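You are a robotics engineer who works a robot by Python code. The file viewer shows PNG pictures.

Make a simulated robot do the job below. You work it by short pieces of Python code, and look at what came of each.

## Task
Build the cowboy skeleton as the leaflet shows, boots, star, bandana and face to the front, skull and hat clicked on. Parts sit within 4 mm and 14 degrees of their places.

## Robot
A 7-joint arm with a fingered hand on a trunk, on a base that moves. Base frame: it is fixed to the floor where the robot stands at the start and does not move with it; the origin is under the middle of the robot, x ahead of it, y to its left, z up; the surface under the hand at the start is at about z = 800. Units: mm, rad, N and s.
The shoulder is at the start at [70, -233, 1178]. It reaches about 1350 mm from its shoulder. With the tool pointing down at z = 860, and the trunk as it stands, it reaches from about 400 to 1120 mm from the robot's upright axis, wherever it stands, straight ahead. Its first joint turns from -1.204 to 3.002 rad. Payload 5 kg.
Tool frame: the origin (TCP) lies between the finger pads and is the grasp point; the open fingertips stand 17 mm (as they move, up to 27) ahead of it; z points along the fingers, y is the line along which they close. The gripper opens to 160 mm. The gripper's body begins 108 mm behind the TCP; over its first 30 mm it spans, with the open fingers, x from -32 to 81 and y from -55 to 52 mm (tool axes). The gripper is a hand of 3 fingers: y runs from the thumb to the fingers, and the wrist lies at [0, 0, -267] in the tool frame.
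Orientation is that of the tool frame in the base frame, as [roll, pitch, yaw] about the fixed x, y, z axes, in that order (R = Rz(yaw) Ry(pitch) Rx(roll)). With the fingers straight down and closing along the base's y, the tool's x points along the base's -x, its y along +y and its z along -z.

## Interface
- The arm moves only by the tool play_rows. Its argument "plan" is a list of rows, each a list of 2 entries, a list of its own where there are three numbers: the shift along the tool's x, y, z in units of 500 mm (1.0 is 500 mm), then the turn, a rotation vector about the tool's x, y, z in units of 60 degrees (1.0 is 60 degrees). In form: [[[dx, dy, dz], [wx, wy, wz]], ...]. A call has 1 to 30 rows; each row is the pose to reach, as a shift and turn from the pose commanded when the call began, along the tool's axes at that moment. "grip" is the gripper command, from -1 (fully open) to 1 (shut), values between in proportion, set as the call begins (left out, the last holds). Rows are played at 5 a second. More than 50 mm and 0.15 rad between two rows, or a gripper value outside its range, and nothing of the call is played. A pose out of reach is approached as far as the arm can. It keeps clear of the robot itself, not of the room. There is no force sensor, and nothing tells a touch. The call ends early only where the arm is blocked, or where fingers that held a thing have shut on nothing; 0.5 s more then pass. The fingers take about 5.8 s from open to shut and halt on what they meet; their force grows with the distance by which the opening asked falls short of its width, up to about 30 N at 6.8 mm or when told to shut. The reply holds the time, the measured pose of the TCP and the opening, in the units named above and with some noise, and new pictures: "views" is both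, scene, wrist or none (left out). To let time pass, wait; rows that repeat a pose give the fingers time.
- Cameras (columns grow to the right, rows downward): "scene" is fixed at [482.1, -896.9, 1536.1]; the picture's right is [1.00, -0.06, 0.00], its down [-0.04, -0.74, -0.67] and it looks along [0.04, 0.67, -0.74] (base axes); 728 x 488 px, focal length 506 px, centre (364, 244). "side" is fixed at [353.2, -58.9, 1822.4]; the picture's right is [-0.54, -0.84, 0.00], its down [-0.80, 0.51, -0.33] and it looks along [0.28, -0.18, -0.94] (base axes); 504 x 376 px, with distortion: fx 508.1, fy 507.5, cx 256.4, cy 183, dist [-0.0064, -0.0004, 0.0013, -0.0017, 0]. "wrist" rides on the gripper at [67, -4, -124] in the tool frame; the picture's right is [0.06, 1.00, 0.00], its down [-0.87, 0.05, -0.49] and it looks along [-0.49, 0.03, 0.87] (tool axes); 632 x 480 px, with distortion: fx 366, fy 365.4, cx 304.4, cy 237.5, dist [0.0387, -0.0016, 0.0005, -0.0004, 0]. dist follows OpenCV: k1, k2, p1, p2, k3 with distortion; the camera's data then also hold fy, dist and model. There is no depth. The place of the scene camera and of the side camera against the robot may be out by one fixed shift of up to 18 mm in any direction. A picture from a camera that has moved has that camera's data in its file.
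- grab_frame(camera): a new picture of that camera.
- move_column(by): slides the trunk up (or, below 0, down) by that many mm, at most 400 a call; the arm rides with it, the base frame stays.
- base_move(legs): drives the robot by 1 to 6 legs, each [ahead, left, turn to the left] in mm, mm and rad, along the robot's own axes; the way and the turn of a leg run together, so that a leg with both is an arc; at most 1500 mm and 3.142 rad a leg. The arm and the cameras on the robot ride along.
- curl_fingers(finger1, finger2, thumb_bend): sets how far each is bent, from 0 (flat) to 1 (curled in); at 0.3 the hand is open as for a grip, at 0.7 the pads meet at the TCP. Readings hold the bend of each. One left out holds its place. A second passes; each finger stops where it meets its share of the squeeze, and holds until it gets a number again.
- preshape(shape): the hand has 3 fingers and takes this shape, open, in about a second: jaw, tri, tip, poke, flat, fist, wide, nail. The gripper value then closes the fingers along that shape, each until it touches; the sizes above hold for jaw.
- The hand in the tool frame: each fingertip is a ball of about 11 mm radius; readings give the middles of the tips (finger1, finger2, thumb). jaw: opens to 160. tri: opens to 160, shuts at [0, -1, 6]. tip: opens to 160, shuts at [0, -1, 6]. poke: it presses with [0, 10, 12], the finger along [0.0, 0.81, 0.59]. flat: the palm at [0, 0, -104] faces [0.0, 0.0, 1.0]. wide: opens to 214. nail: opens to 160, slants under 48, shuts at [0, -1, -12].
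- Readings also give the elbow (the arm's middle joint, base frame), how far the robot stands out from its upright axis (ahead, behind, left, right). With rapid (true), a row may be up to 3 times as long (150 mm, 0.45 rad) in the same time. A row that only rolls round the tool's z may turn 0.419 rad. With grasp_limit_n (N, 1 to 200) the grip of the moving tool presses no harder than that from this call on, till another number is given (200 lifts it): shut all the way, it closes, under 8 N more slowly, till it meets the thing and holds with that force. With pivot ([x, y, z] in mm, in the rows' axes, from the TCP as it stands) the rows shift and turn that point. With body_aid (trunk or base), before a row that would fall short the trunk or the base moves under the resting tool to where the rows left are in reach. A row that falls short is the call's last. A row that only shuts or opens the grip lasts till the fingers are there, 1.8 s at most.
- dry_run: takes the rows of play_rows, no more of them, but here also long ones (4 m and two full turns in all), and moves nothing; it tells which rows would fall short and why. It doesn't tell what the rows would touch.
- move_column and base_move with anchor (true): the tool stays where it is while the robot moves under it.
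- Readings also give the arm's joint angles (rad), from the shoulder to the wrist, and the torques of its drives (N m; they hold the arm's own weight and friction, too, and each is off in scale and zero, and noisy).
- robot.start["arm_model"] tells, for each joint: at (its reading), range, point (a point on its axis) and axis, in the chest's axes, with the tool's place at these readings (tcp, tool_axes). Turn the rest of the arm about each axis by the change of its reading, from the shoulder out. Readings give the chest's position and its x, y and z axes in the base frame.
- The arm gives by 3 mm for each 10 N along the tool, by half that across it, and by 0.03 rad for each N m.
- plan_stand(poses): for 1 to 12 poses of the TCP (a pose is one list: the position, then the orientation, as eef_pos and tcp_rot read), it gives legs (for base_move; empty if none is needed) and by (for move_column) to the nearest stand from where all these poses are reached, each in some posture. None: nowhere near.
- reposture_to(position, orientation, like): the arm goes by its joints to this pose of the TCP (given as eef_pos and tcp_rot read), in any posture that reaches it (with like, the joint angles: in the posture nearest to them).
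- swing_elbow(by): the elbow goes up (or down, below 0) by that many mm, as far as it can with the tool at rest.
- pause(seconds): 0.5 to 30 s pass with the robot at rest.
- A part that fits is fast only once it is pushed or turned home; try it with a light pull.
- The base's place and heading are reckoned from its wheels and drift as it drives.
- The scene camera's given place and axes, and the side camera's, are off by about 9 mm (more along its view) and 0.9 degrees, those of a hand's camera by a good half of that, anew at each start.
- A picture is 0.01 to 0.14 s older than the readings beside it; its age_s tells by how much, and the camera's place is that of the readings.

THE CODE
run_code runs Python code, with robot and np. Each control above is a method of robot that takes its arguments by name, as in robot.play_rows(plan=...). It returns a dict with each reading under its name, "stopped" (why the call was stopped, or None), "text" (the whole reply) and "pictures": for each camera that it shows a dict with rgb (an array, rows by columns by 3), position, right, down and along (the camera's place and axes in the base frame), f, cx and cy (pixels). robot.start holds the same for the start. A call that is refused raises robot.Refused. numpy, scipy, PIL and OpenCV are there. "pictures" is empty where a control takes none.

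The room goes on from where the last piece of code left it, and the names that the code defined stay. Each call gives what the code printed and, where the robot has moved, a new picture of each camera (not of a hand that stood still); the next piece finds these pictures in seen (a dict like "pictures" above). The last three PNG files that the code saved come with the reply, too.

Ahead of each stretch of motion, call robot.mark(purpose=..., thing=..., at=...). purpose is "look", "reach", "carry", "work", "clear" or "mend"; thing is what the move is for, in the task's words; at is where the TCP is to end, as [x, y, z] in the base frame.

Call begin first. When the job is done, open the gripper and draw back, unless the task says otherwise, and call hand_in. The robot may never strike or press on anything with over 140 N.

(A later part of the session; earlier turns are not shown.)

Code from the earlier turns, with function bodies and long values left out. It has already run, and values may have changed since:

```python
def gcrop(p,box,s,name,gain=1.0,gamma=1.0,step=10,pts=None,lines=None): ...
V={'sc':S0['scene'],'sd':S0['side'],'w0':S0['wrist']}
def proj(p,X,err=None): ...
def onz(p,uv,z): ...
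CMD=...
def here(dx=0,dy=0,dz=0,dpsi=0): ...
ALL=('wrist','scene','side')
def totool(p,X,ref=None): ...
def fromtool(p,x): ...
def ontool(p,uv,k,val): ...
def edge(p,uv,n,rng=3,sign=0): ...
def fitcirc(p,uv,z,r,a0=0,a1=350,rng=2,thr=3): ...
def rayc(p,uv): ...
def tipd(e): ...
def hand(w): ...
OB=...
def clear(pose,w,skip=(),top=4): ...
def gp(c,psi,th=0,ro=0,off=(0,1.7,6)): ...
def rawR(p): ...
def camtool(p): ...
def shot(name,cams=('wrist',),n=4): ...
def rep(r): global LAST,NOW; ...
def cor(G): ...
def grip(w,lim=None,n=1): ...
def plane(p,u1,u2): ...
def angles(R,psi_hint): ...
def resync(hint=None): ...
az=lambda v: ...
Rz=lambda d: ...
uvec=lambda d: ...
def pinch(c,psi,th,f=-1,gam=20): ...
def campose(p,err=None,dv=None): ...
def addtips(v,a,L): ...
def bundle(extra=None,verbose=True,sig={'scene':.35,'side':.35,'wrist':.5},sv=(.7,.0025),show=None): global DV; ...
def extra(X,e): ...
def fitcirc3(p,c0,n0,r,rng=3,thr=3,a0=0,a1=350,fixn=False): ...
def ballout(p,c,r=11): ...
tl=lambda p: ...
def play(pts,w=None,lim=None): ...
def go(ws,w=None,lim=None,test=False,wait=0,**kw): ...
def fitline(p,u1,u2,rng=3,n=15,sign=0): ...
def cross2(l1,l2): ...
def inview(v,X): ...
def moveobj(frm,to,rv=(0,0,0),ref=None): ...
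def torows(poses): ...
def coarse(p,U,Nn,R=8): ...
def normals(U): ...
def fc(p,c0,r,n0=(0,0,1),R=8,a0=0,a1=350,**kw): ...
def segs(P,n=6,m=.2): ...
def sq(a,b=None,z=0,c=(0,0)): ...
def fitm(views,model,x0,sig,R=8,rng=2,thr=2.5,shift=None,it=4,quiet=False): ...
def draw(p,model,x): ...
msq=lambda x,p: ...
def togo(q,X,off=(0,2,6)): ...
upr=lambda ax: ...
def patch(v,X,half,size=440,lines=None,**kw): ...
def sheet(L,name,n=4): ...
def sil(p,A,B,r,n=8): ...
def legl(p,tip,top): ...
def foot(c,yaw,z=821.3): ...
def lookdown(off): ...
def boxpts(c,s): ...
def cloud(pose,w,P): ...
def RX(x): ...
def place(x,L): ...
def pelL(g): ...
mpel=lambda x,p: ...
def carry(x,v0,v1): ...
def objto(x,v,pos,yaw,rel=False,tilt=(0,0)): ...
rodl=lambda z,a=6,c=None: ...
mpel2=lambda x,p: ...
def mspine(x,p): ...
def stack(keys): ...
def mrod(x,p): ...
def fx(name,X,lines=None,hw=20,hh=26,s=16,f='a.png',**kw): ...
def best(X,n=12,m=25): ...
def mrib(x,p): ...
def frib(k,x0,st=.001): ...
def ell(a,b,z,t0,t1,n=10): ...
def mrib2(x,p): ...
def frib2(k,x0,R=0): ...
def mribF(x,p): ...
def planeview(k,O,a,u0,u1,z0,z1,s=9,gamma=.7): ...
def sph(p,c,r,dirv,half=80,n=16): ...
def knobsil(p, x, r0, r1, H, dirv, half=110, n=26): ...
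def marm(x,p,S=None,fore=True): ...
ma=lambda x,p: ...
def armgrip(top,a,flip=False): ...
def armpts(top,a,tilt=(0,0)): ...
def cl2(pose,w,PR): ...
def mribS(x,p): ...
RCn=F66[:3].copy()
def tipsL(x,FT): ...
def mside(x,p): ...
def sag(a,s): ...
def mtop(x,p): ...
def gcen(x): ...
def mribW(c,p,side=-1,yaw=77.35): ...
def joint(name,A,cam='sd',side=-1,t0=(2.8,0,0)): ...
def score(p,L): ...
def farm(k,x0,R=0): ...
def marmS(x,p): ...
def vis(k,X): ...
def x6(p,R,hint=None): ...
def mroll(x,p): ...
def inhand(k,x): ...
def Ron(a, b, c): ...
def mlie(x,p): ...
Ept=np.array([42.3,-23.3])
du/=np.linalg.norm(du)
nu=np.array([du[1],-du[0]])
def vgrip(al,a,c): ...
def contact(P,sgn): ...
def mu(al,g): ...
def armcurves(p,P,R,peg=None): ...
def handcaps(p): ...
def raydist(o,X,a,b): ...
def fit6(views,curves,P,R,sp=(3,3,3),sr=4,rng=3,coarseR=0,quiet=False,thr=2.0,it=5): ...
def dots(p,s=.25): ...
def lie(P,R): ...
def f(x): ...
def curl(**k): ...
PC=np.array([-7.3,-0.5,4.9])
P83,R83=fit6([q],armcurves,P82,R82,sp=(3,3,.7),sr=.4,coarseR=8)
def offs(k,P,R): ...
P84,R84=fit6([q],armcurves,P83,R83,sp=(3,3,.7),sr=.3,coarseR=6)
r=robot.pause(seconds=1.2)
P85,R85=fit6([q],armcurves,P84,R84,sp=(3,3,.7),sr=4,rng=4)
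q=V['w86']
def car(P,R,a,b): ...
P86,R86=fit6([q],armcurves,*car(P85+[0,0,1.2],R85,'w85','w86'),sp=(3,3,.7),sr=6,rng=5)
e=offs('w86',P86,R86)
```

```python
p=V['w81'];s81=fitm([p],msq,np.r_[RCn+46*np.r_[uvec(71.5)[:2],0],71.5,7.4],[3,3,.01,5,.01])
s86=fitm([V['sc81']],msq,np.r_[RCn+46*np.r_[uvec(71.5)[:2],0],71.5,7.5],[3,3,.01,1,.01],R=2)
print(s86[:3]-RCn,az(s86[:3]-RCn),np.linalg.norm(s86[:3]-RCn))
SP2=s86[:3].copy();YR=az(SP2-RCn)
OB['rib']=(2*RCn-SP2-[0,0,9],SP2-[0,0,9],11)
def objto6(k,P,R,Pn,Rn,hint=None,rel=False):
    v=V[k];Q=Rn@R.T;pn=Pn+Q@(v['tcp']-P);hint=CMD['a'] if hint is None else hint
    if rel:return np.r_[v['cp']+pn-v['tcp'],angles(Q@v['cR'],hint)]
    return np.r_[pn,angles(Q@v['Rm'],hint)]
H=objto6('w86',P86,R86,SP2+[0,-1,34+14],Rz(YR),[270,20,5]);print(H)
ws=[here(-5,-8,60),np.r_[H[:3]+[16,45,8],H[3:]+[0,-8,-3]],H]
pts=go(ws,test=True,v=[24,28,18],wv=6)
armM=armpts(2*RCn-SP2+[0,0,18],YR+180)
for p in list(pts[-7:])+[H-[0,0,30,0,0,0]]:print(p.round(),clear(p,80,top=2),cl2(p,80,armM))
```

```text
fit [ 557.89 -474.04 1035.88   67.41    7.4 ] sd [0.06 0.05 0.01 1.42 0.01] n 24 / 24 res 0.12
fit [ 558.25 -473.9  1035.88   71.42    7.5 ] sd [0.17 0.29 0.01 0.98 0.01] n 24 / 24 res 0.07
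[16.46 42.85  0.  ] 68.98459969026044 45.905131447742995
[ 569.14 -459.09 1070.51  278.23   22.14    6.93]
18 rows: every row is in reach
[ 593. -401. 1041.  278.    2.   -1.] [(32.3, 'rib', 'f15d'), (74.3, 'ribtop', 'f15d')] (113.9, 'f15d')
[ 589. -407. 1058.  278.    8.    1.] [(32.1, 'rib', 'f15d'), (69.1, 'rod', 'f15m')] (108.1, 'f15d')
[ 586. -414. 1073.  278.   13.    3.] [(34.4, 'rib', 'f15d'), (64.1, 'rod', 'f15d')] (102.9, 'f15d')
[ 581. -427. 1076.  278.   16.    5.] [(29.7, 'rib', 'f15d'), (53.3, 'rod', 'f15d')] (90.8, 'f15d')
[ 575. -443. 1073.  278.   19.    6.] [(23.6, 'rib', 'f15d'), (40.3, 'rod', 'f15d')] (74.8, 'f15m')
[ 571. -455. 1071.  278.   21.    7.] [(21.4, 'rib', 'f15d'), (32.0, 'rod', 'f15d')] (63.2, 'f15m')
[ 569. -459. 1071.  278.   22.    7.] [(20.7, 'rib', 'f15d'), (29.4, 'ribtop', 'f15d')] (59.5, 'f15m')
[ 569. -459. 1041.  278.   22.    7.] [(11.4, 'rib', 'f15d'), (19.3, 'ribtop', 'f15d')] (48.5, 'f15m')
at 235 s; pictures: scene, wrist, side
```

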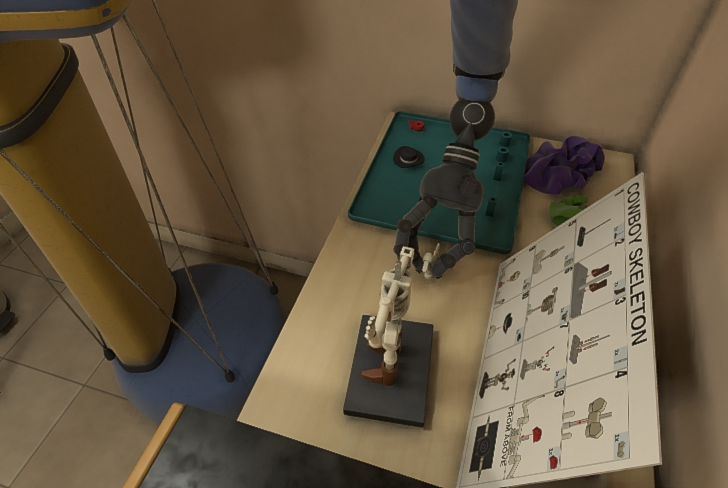

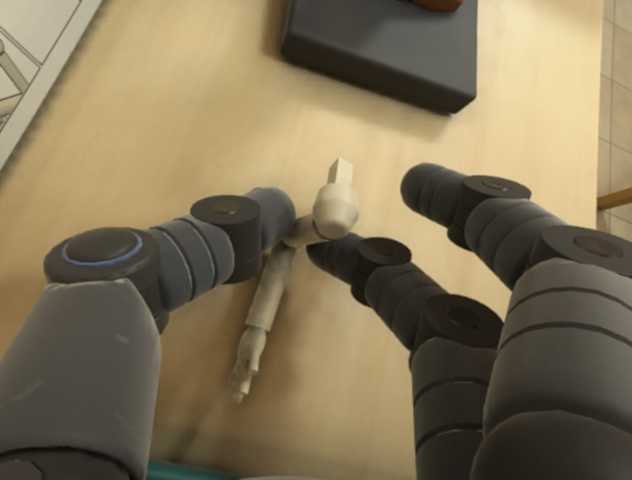

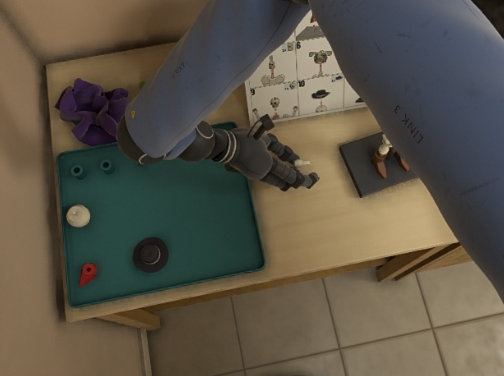

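```python
robot.mark(purpose='mend',thing='second arm',at=[float(a) for a in H[:3]-[0,0,30]])
go(ws,v=[24,28,18],wv=6)
shot('87',ALL);q=V['w87']
def up(P,R): print('yaw %.1f sag %.1f roll %.1f'%(az(R[:,0]),-np.degrees(np.arcsin(R[2,0])),np.degrees(np.arcsin(R[2,1]))),'top',P,'tip',P-34*R[:,2])
P87,R87=fit6([q],armcurves,*car(P86,R86,'w86','w87'),sp=(2,2,2),sr=6,rng=4);up(P87,R87);e=offs('w87',P87,R87)
gcrop(q,(180,40,440,420),3,'a.png',step=20,lines=[proj(q,c) for c in dots(q)])
sheet([patch(k,SP2+[5,12,30],55,600,gamma=.8,lines=[c for _,c in armcurves(V[k],P87,R87)[0]]+msq(np.r_[SP2,YR,7.4],0)) for k in('sc87','sd87')],'b.png')
```

```text
t 239.4 stop None tcp [ 570.37 -459.13 1071.43] d [ 1.23 -0.04  0.91] drot [ 0.2  -0.09  0.06] w 50.2 meas-cam [ 0.13 -0.47 -0.13]
  tips [[15.4, 50.4, 6.4], [-14.6, 13.5, 7.2], [-0.3, -14.0, 5.3]] q [1.81, 1.435, -2.098, 2.051, -1.018, 0.185, -1.089] tq [25.87, -10.36, 17.29, 2.7, 0.89, 0.38, -0.09] chest [3.6, -9.4, 1521.0]
fit6 [ 559.44 -475.02 1084.25] drot [0.34 0.01 0.07] sd [0.08 0.2  0.22 0.23 0.1  0.12] n 138 res 0.23 score 103.0
yaw 69.1 sag -0.5 roll 0.1 top [ 559.44 -475.02 1084.25] tip [ 559.48 -474.7  1050.25]
w87 mid s 17.8 n 1.1 y -1.4 | f2 s 16.9 n 0.5 y 14.6 | th s 16.8 n -0.0 y -16.5
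at 239 s; pictures: scene, wrist, side, a.png, b.png
```

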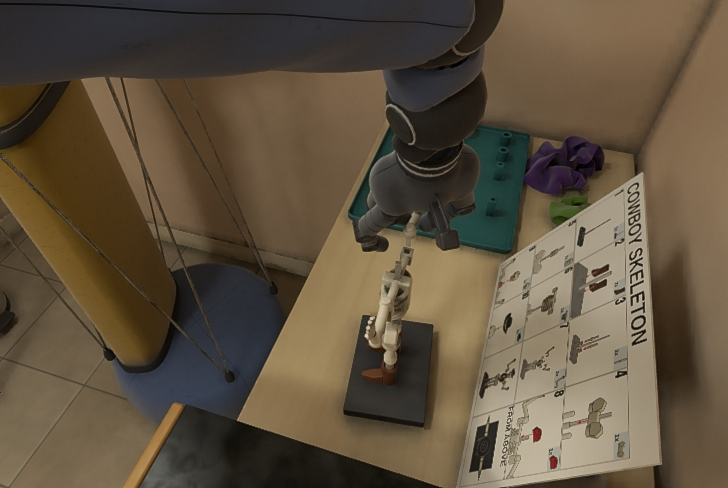

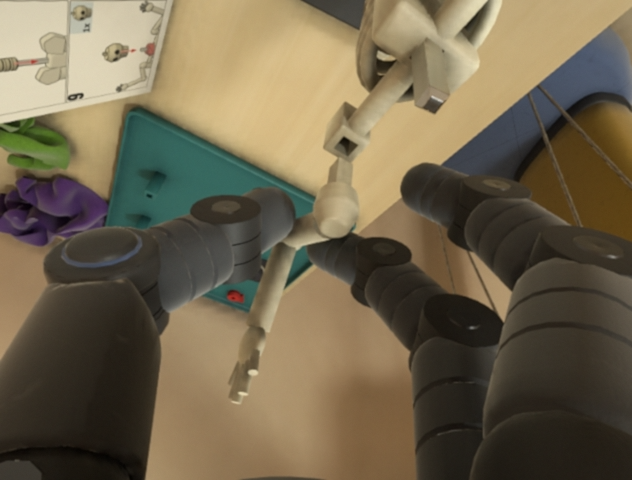

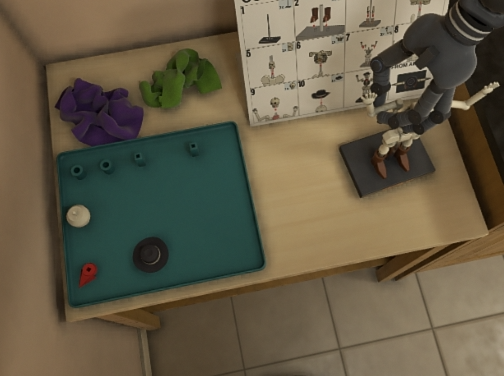

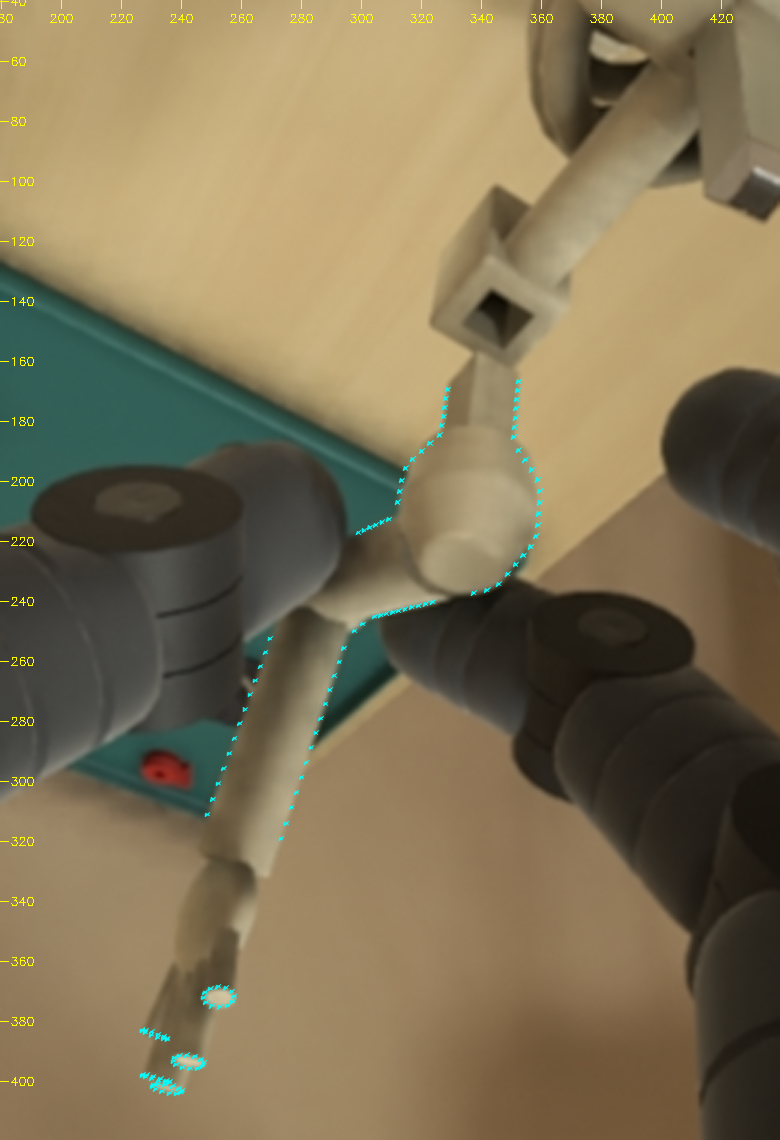

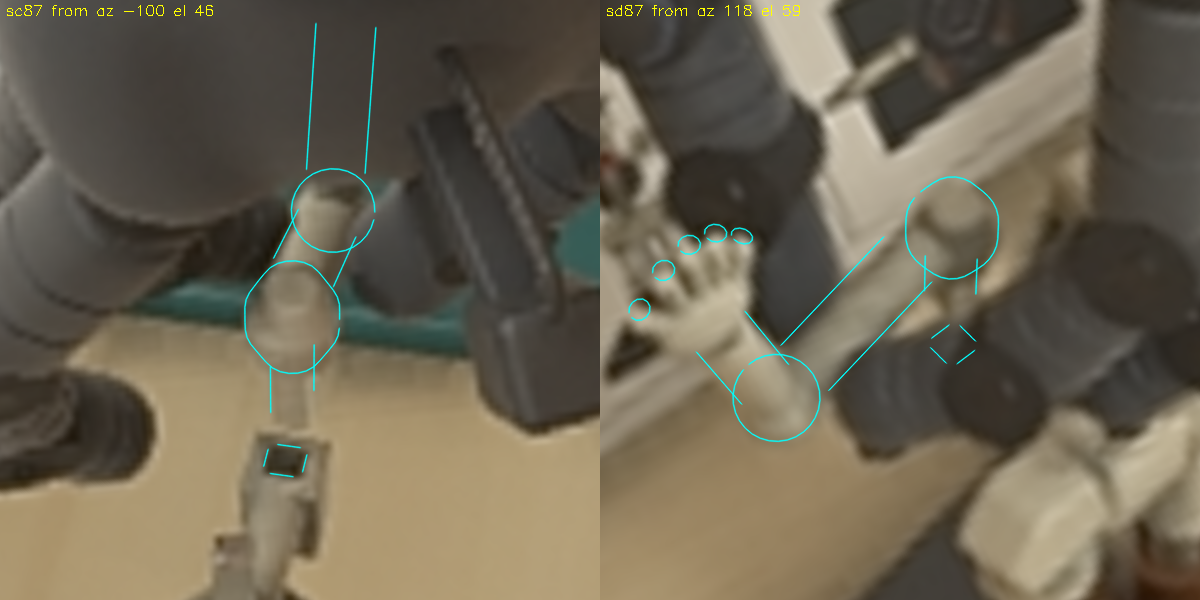

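```python
def pegcurves(p,P,R,w=3.3,zc=-32.75):
    v=R.T@(campose(p)[0]-P);sx,sy=np.sign(v[:2]);Z=np.linspace(-23,zc+1,8)[:,None]*np.array([0,0,1.])
    L=[np.array([a*w,b*w,0])+Z for a,b in((sx,sy),(-sx,sy),(sx,-sy))]+segs([(-sx*w,sy*w,zc),(sx*w,sy*w,zc),(sx*w,-sy*w,zc)])
    return [P+c@R.T for c in L]
p=V['w86'];o_=campose(p)[0]
def mp(x,p): return pegcurves(p,x[:3],R86,x[3])
pg=fitm([p],mp,np.r_[P86,3.3],[.5,.5,.1,.3],R=0);print(pg[:3]-P86);PW=pg[3]
pegT=totool(p,pg[:3]-32.75*R86[:,2])
def rel(name,P,R,show=True,both=('sc','sd')):
    q=V['w'+name]
    Pf,Rf=fit6([V[c+name] for c in both],armcurves,P,R,sp=(2,2,2),sr=.3,rng=1.5,quiet=True);t=Pf-P
    x=fitm([q],lambda x,p:pegcurves(p,x[:3],R,PW),fromtool(q,pegT)+32.75*R[:,2],[.3,.3,.3],R=0,thr=1.5);tip=x[:3]-32.75*R[:,2]
    def ms(x,p):
        L=msq(np.r_[x[:4],7.4],p);v=Rz(x[3]).T@(campose(p)[0]-x[:3]);c=[Rz(x[3]).T@(l.mean(0)-x[:3]) for l in L]
        return [l for l,cc in zip(L,c) if cc[:2]@v[:2]>0 or tip[2]+t[2]-SP2[2]>9]
    s=fitm([q],ms,np.r_[SP2-t,YR],[2,2,.01,2],R=3)
    print('t',t,'tip-socket (wrist)',tip-s[:3],'in part axes',R.T@(tip-s[:3]),'(fixed)',Pf-32.75*Rf[:,2]-SP2,'tip moved in hand',totool(q,tip)-pegT)
    if show:sheet([patch('w'+name,s[:3]+[0,0,8],20,600,gamma=1,lines=ms(s,q)+pegcurves(q,x[:3],R,PW)),patch('w'+name,s[:3]+[0,0,8],20,600),patch('sc'+name,SP2+[0,0,10],25,600)],'a.png')
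    return tip,s,t
tip,s,t=rel('87',P87,R87)
```

```text
fit [ 623.99 -331.7   861.76    3.42] sd [0.06 0.09 0.1  0.03] n 36 / 36 res 0.1
[-0.06 -0.23  0.01]
fit [ 559.42 -475.26 1084.46] sd [0.04 0.19 0.23] n 36 / 36 res 0.11
fit [ 558.55 -474.64 1038.37   68.68] sd [0.06 0.06 0.01 1.22] n 24 / 24 res 0.07
t [-0.13 -0.28 -2.49] tip-socket (wrist) [ 0.91 -0.3  13.34] in part axes [ 0.17 -0.93 13.34] (fixed) [ 1.1  -1.28 13.13] tip moved in hand [-0.02  0.07  0.04]
at 239 s; pictures: a.png
```

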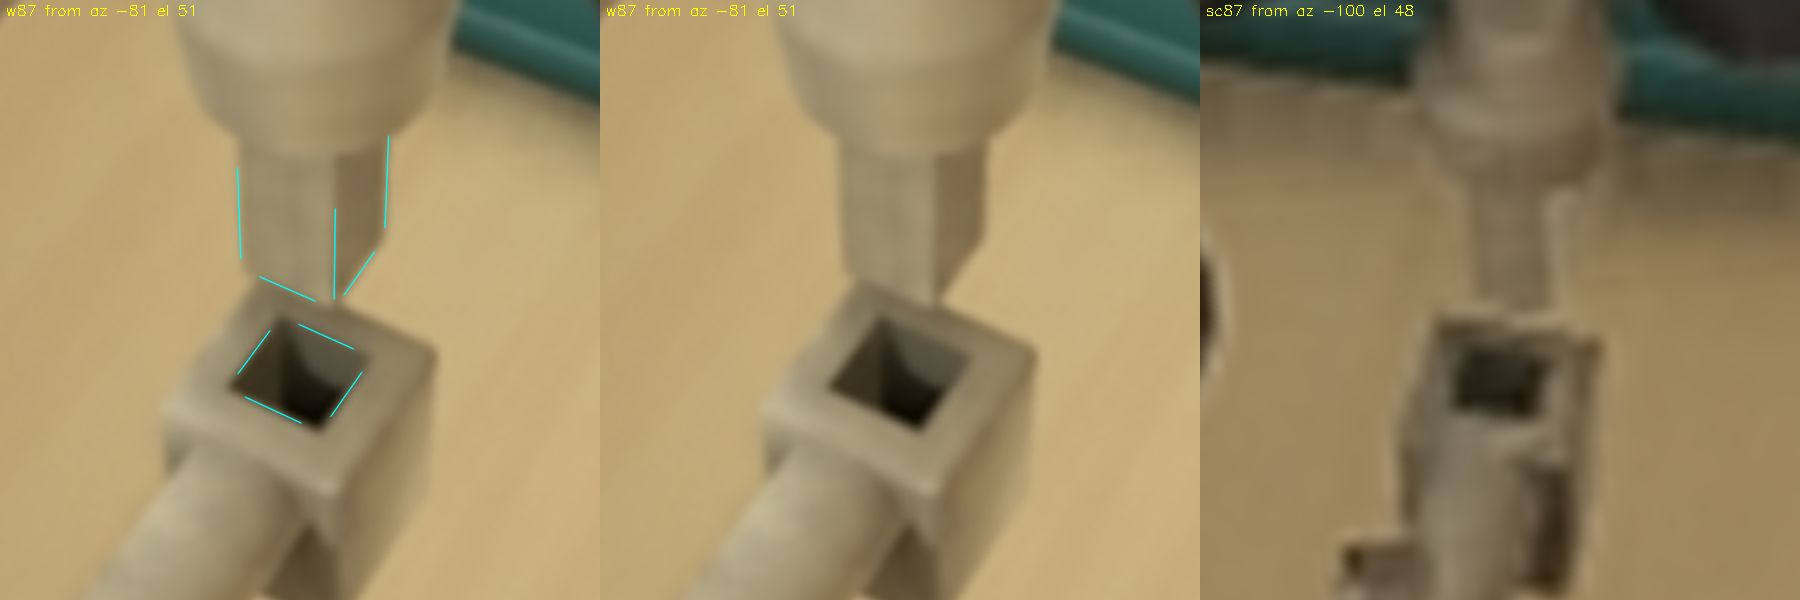

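```python
go([here(-0.6,0.6,-10)],v=6)
shot('88',ALL);q=V['w88']
def track(a,b,P,R,sr=4):
    P,R=fit6([V[b]],armcurves,*car(P,R,a,b),sp=(.7,.7,.7),sr=sr,rng=3,quiet=True,it=4);up(P,R);return P,R
P88,R88=track('w87','w88',P87,R87)
tip,s,t=rel('88',P88,R88)
```

```text
t 240.5 stop None tcp [ 568.38 -460.01 1062.06] d [-0.16 -1.52  1.55] drot [0.22 0.03 0.06] w 50.2 meas-cam [ 2.52  0.71 -0.66]
  tips [[15.4, 50.4, 6.4], [-14.6, 13.5, 7.2], [-0.3, -14.0, 5.3]] q [1.792, 1.428, -2.103, 2.044, -1.0, 0.178, -1.096] tq [26.45, -8.52, 17.98, 3.33, 0.87, 0.39, -0.06] chest [3.7, -9.5, 1521.0]
yaw 69.1 sag -0.5 roll 0.2 top [ 557.44 -475.91 1074.91] tip [ 557.42 -475.6  1040.91]
fit [ 557.46 -476.27 1075.05] sd [0.04 0.19 0.23] n 36 / 36 res 0.09
fit [ 555.48 -475.   1038.13   69.39] sd [0.13 0.09 0.01 1.63] n 12 / 12 res 0.11
t [ 1.95  0.62 -2.26] tip-socket (wrist) [ 1.96 -0.97  4.17] in part axes [-0.17 -2.16  4.18] (fixed) [ 1.12 -1.32  4.03] tip moved in hand [0.14 0.08 0.04]
at 240 s; pictures: scene, wrist, side, a.png
```

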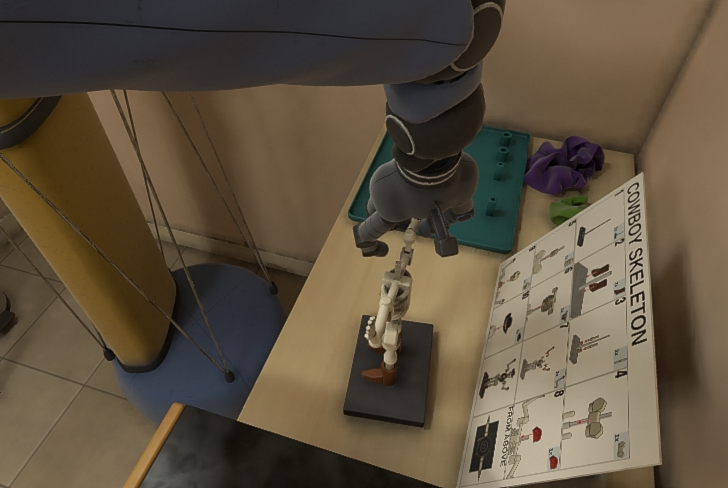

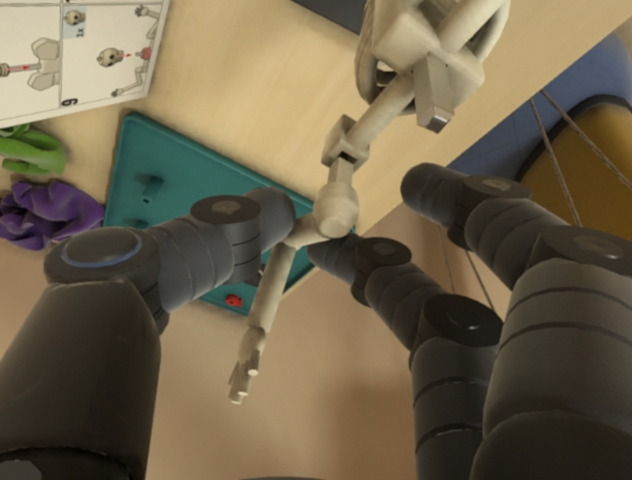

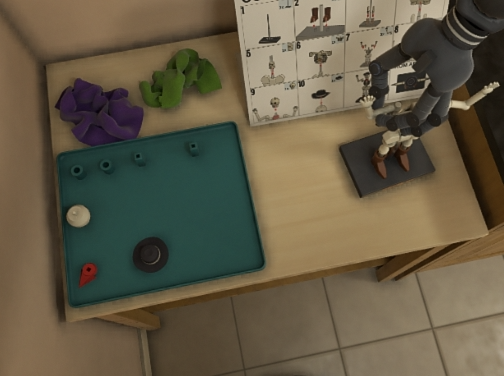

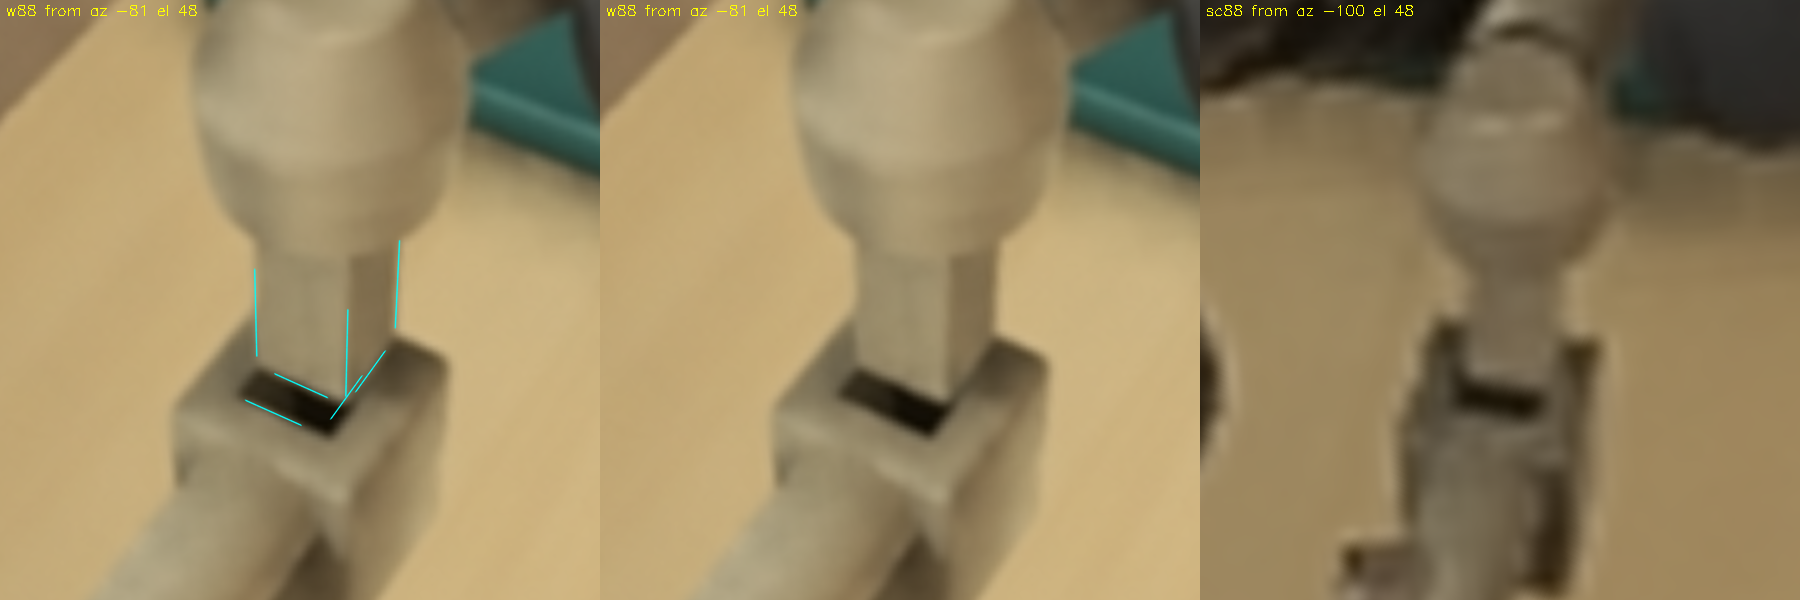

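```python
def msock(x,p,hw=7.3,rb=5):
    R=Rz(x[3]);Z=np.linspace(-2,-12,10)[:,None]*np.array([0,0,1.])
    L=segs([(-3.7,3.7,0),(-3.7,-3.7,0)],10)+[np.array([hw,-hw,0])+Z,np.array([-hw,hw,0])+Z*.6]+[np.array([(-3.3,s*3.7,0),(-2.9,s*3.7,0),(-2.5,s*3.7,0)]) for s in(1,-1)]
    return [x[:3]+c@R.T for c in L]+sil(p,x[:3]+R@[-14,0,-6],x[:3]+R@[-30,0,-6],rb,10)
s87=np.array([558.55,-474.64,1038.37,69.0])
def edgeoffs(p,L):
    out=[]
    for c in L:
        U=proj(p,c);out.append(np.median([(edge(p,u,n,2)[0]-u)@n for u,n in zip(U,normals(U))]))
    return np.array(out)
E87=edgeoffs(V['w87'],msock(s87,V['w87']));print(E87)
def fsock(q,x0,use=(0,1,2,5,6)):
    x=np.array(x0,float);L=[proj(q,c) for i,c in enumerate(msock(x,q)) if i in use];sh=coarse(q,np.vstack(L),np.vstack([normals(u) for u in L]),3);x[:3]=onz(q,proj(q,x[:3])+sh,x[2])
    for _ in range(3):
        L=msock(x,q);e=(edgeoffs(q,L)-E87)[list(use)]
        J=np.array([[((proj(q,c+d)-proj(q,c))*normals(proj(q,c))).sum(1).mean() for d in np.eye(3)[:2]] for c in L])[list(use)]
        d=np.linalg.lstsq(J,e,rcond=None)[0];x[:2]+=d
    return x,(e-J@d).round(2)
def rel(name,P,R):
    q=V['w'+name]
    Pf,Rf=fit6([V[c+name] for c in('sc','sd')],armcurves,P+[1,0,-2.3],R,sp=(2,2,2),sr=.3,rng=1.5,quiet=True);t=Pf-P
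    tip=P-32.75*R[:,2]+R@PO;s,res=fsock(q,np.r_[SP2-t,YR])
    print('t',t,'tip-socket (wrist)',tip-s[:3],'in part axes',R.T@(tip-s[:3]),'(fixed)',Pf-32.75*Rf[:,2]-SP2,'tip moved in hand',totool(q,tip)-pegT,res)
    sheet([patch('w'+name,s[:3]+[0,0,5],16,600,gamma=1,lines=msock(s,q)+pegcurves(q,P+R@PO,R,PW)),patch('w'+name,s[:3]+[0,0,5],16,600),patch('sc'+name,SP2+[0,0,8],22,600)],'a.png')
    return tip,s,t
PO=R86.T@(pg[:3]-P86)
rel('88',P88,R88)
go([here(-1.2,1.3,-1.5)],v=2,ramp=1)
shot('89',ALL);q=V['w89'];P89,R89=track('w88','w89',P88,R88);tip,s,t=rel('89',P89,R89)
```

```text
[-0.01 -0.7   0.79  0.17  0.16 -0.8  -1.54]
t [ 1.94  0.66 -2.37] tip-socket (wrist) [ 1.11 -0.35  3.7 ] in part axes [ 0.1  -1.15  3.7 ] (fixed) [ 1.09 -1.33  3.92] tip moved in hand [0.03 0.11 0.47] [-0.05  0.18 -0.05 -0.18  0.06]
t 241.2 stop None tcp [ 567.43 -456.   1059.68] d [0.09 1.19 0.67] drot [0.23 0.03 0.19] w 50.2 meas-cam [ 0.47 -0.1  -0.48]
  tips [[15.4, 50.4, 6.4], [-14.6, 13.5, 7.2], [-0.3, -14.0, 5.3]] q [1.789, 1.429, -2.103, 2.049, -0.997, 0.173, -1.093] tq [25.94, -8.31, 17.45, 3.32, 0.96, 0.36, 0.03] chest [3.6, -9.4, 1521.0]
yaw 69.2 sag -0.5 roll 0.2 top [ 556.51 -471.89 1072.51] tip [ 556.5  -471.57 1038.51]
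t [ 1.05 -1.31 -1.73] tip-socket (wrist) [-0.46  1.98  1.94] in part axes [1.7  1.14 1.92] (fixed) [-0.74  0.87  2.16] tip moved in hand [-0.01  0.12  0.51] [ 0.01  0.15 -0.11  0.03 -0.06]
at 241 s; pictures: scene, wrist, side, a.png
```

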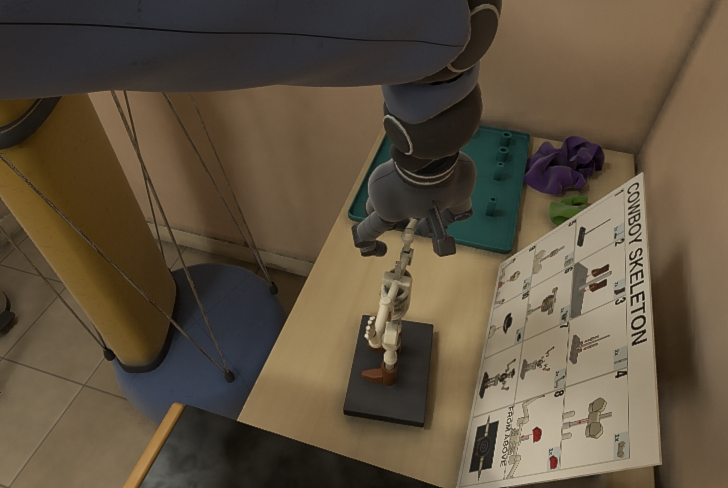

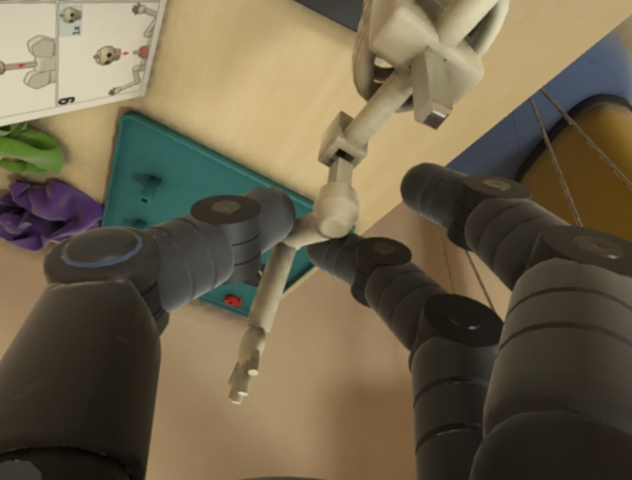

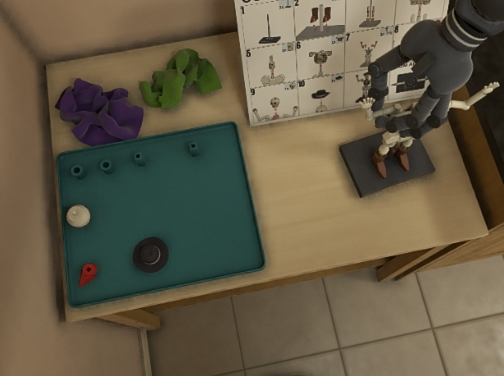

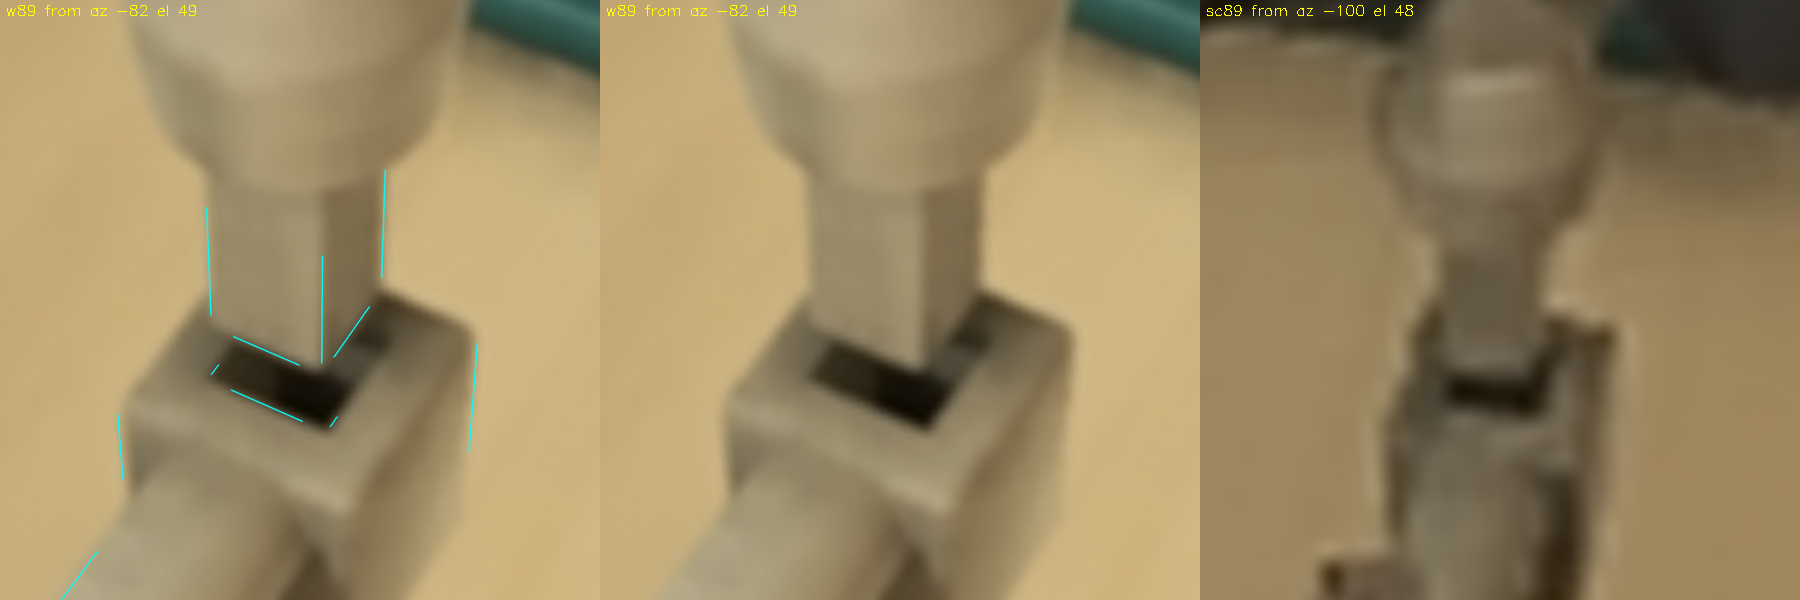

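```python
go([here(0.45,-1.2,-0.2)],v=1,ramp=1)
shot('90',ALL);q=V['w90'];P90,R90=track('w87','w90',P87,R87);tip,s,t=rel('90',P90,R90)
```

```text
t 241.8 stop None tcp [ 568.37 -457.06 1059.53] d [0.58 1.33 0.71] drot [0.25 0.02 0.13] w 50.2 meas-cam [-0.67 -0.34 -0.13]
  tips [[15.4, 50.4, 6.4], [-14.6, 13.5, 7.2], [-0.3, -14.0, 5.3]] q [1.787, 1.428, -2.103, 2.047, -0.995, 0.173, -1.094] tq [26.87, -8.27, 18.04, 3.55, 0.87, 0.33, -0.01] chest [3.7, -9.4, 1521.0]
yaw 69.1 sag -0.6 roll 0.2 top [ 557.44 -472.94 1072.33] tip [ 557.43 -472.58 1038.33]
t [ 0.14 -0.33 -2.24] tip-socket (wrist) [-0.34  1.83  1.25] in part axes [1.6  0.98 1.23] (fixed) [-0.74  0.78  1.47] tip moved in hand [-0.02  0.11  0.53] [ 0.04  0.12 -0.13 -0.01  0.01]
at 242 s; pictures: scene, wrist, side, a.png
```

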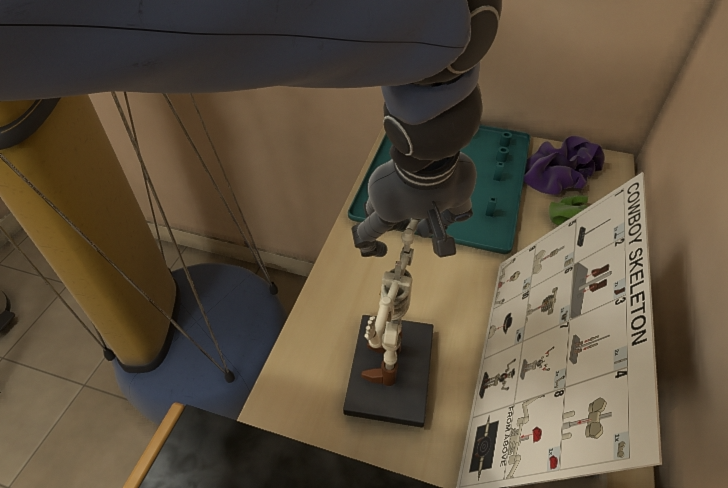

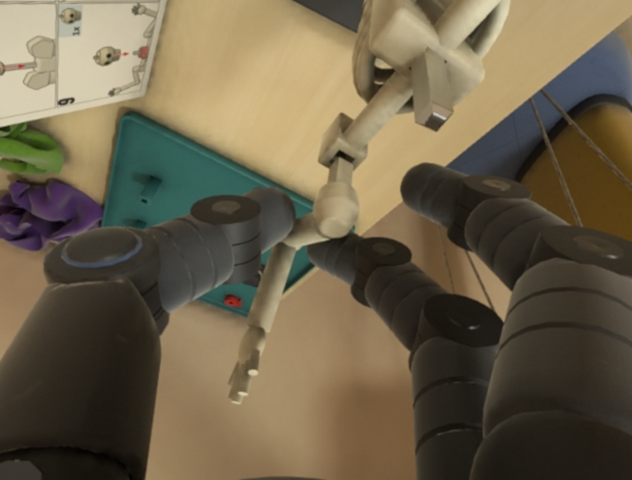

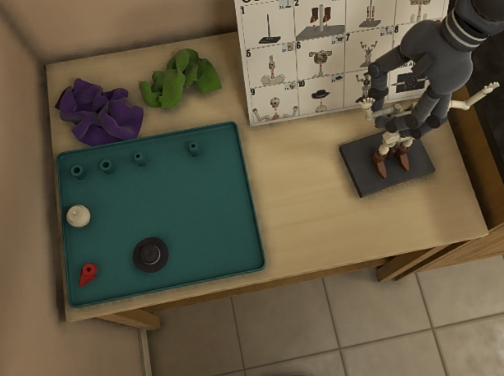

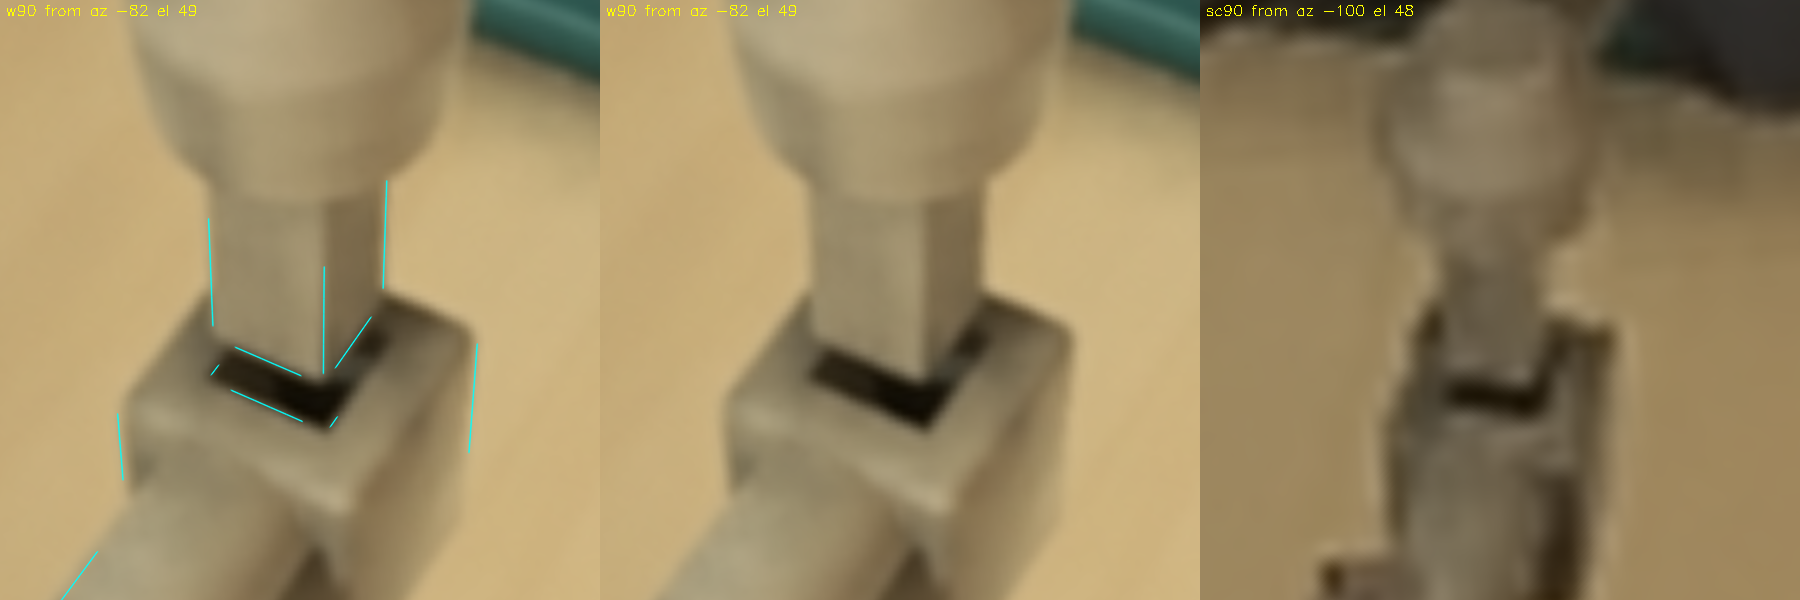

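```python
go([here(0.45,-0.8,0.1)],v=1,ramp=1)
shot('91',ALL);q=V['w91'];P91,R91=track('w87','w91',P87,R87);tip,s,t=rel('91',P91,R91)
```

```text
t 242.8 stop None tcp [ 570.02 -458.55 1058.81] d [ 1.79  0.64 -0.11] drot [0.19 0.   0.12] w 50.2 meas-cam [ 0.38 -1.55  1.09]
  tips [[15.4, 50.4, 6.4], [-14.6, 13.5, 7.2], [-0.3, -14.0, 5.3]] q [1.787, 1.428, -2.103, 2.044, -0.997, 0.176, -1.096] tq [26.88, -8.33, 18.21, 3.29, 0.78, 0.36, -0.03] chest [3.8, -9.4, 1521.0]
yaw 69.1 sag -0.5 roll 0.2 top [ 559.08 -474.47 1071.64] tip [ 559.08 -474.14 1037.64]
t [-0.1  -0.34 -0.9 ] tip-socket (wrist) [ 0.82 -0.11  1.9 ] in part axes [ 0.21 -0.8   1.9 ] (fixed) [ 0.72 -0.77  2.12] tip moved in hand [0.01 0.12 0.5 ] [ 0.02  0.13 -0.11 -0.07  0.05]
at 243 s; pictures: scene, wrist, side, a.png
```

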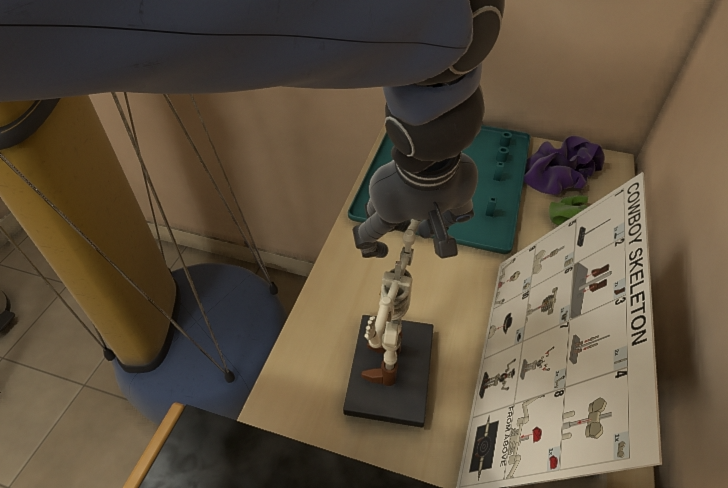

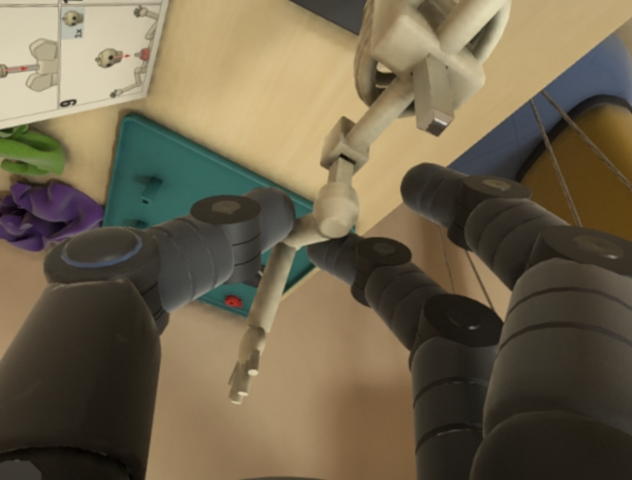

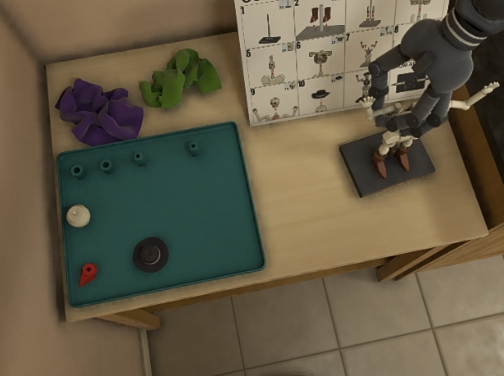

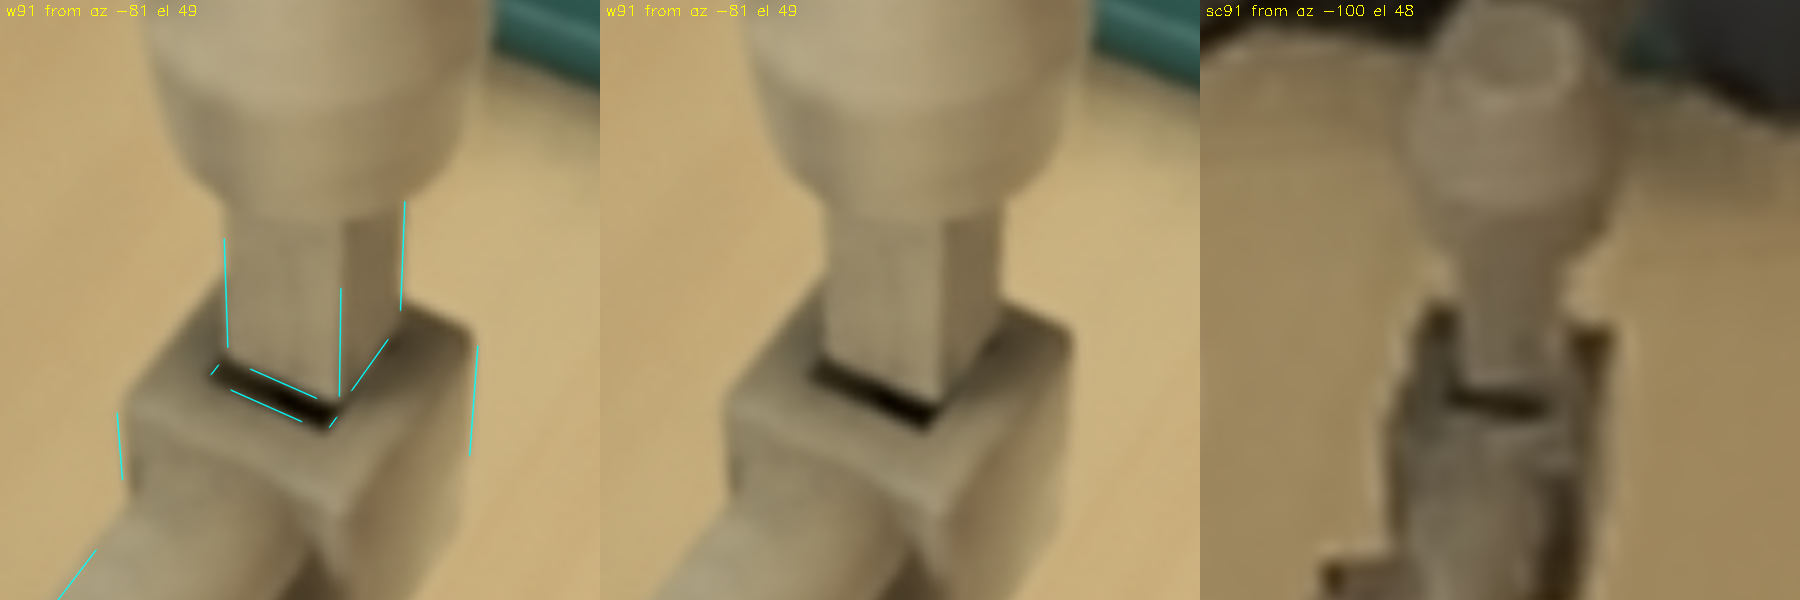

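```python
play([here(-0.5,0.2,0),here(-0.55,0.2,-0.6),here(-0.55,0.2,-1.6),here(-0.55,0.2,-2.8),here(-0.55,0.2,-4)])
shot('92',ALL);q=V['w92'];P92,R92=track('w87','w92',P87,R87);tip,s,t=rel('92',P92,R92)
```

```text
t 244.0 stop None tcp [ 568.16 -458.39 1055.42] d [0.47 0.59 0.5 ] drot [0.3  0.02 0.24] w 50.6 meas-cam [ 0.24  0.29 -0.02]
  tips [[15.4, 50.4, 6.4], [-14.6, 13.5, 7.2], [-0.3, -14.0, 5.3]] q [1.78, 1.428, -2.103, 2.042, -0.99, 0.173, -1.1] tq [26.16, -8.9, 17.86, 3.03, 0.77, 0.35, 0.01] chest [3.6, -9.4, 1521.0]
yaw 69.0 sag 0.3 roll 0.5 top [ 557.33 -473.98 1068.7 ] tip [ 557.   -474.05 1034.71]
t [ 0.09 -0.85 -1.51] tip-socket (wrist) [-0.6  -0.38 -1.65] in part axes [-0.56  0.41 -1.65] (fixed) [-1.27 -1.14 -1.43] tip moved in hand [-0.14  0.31  0.02] [ 0.42 -0.26 -0.44  0.21  0.37]
at 244 s; pictures: scene, wrist, side, a.png
```

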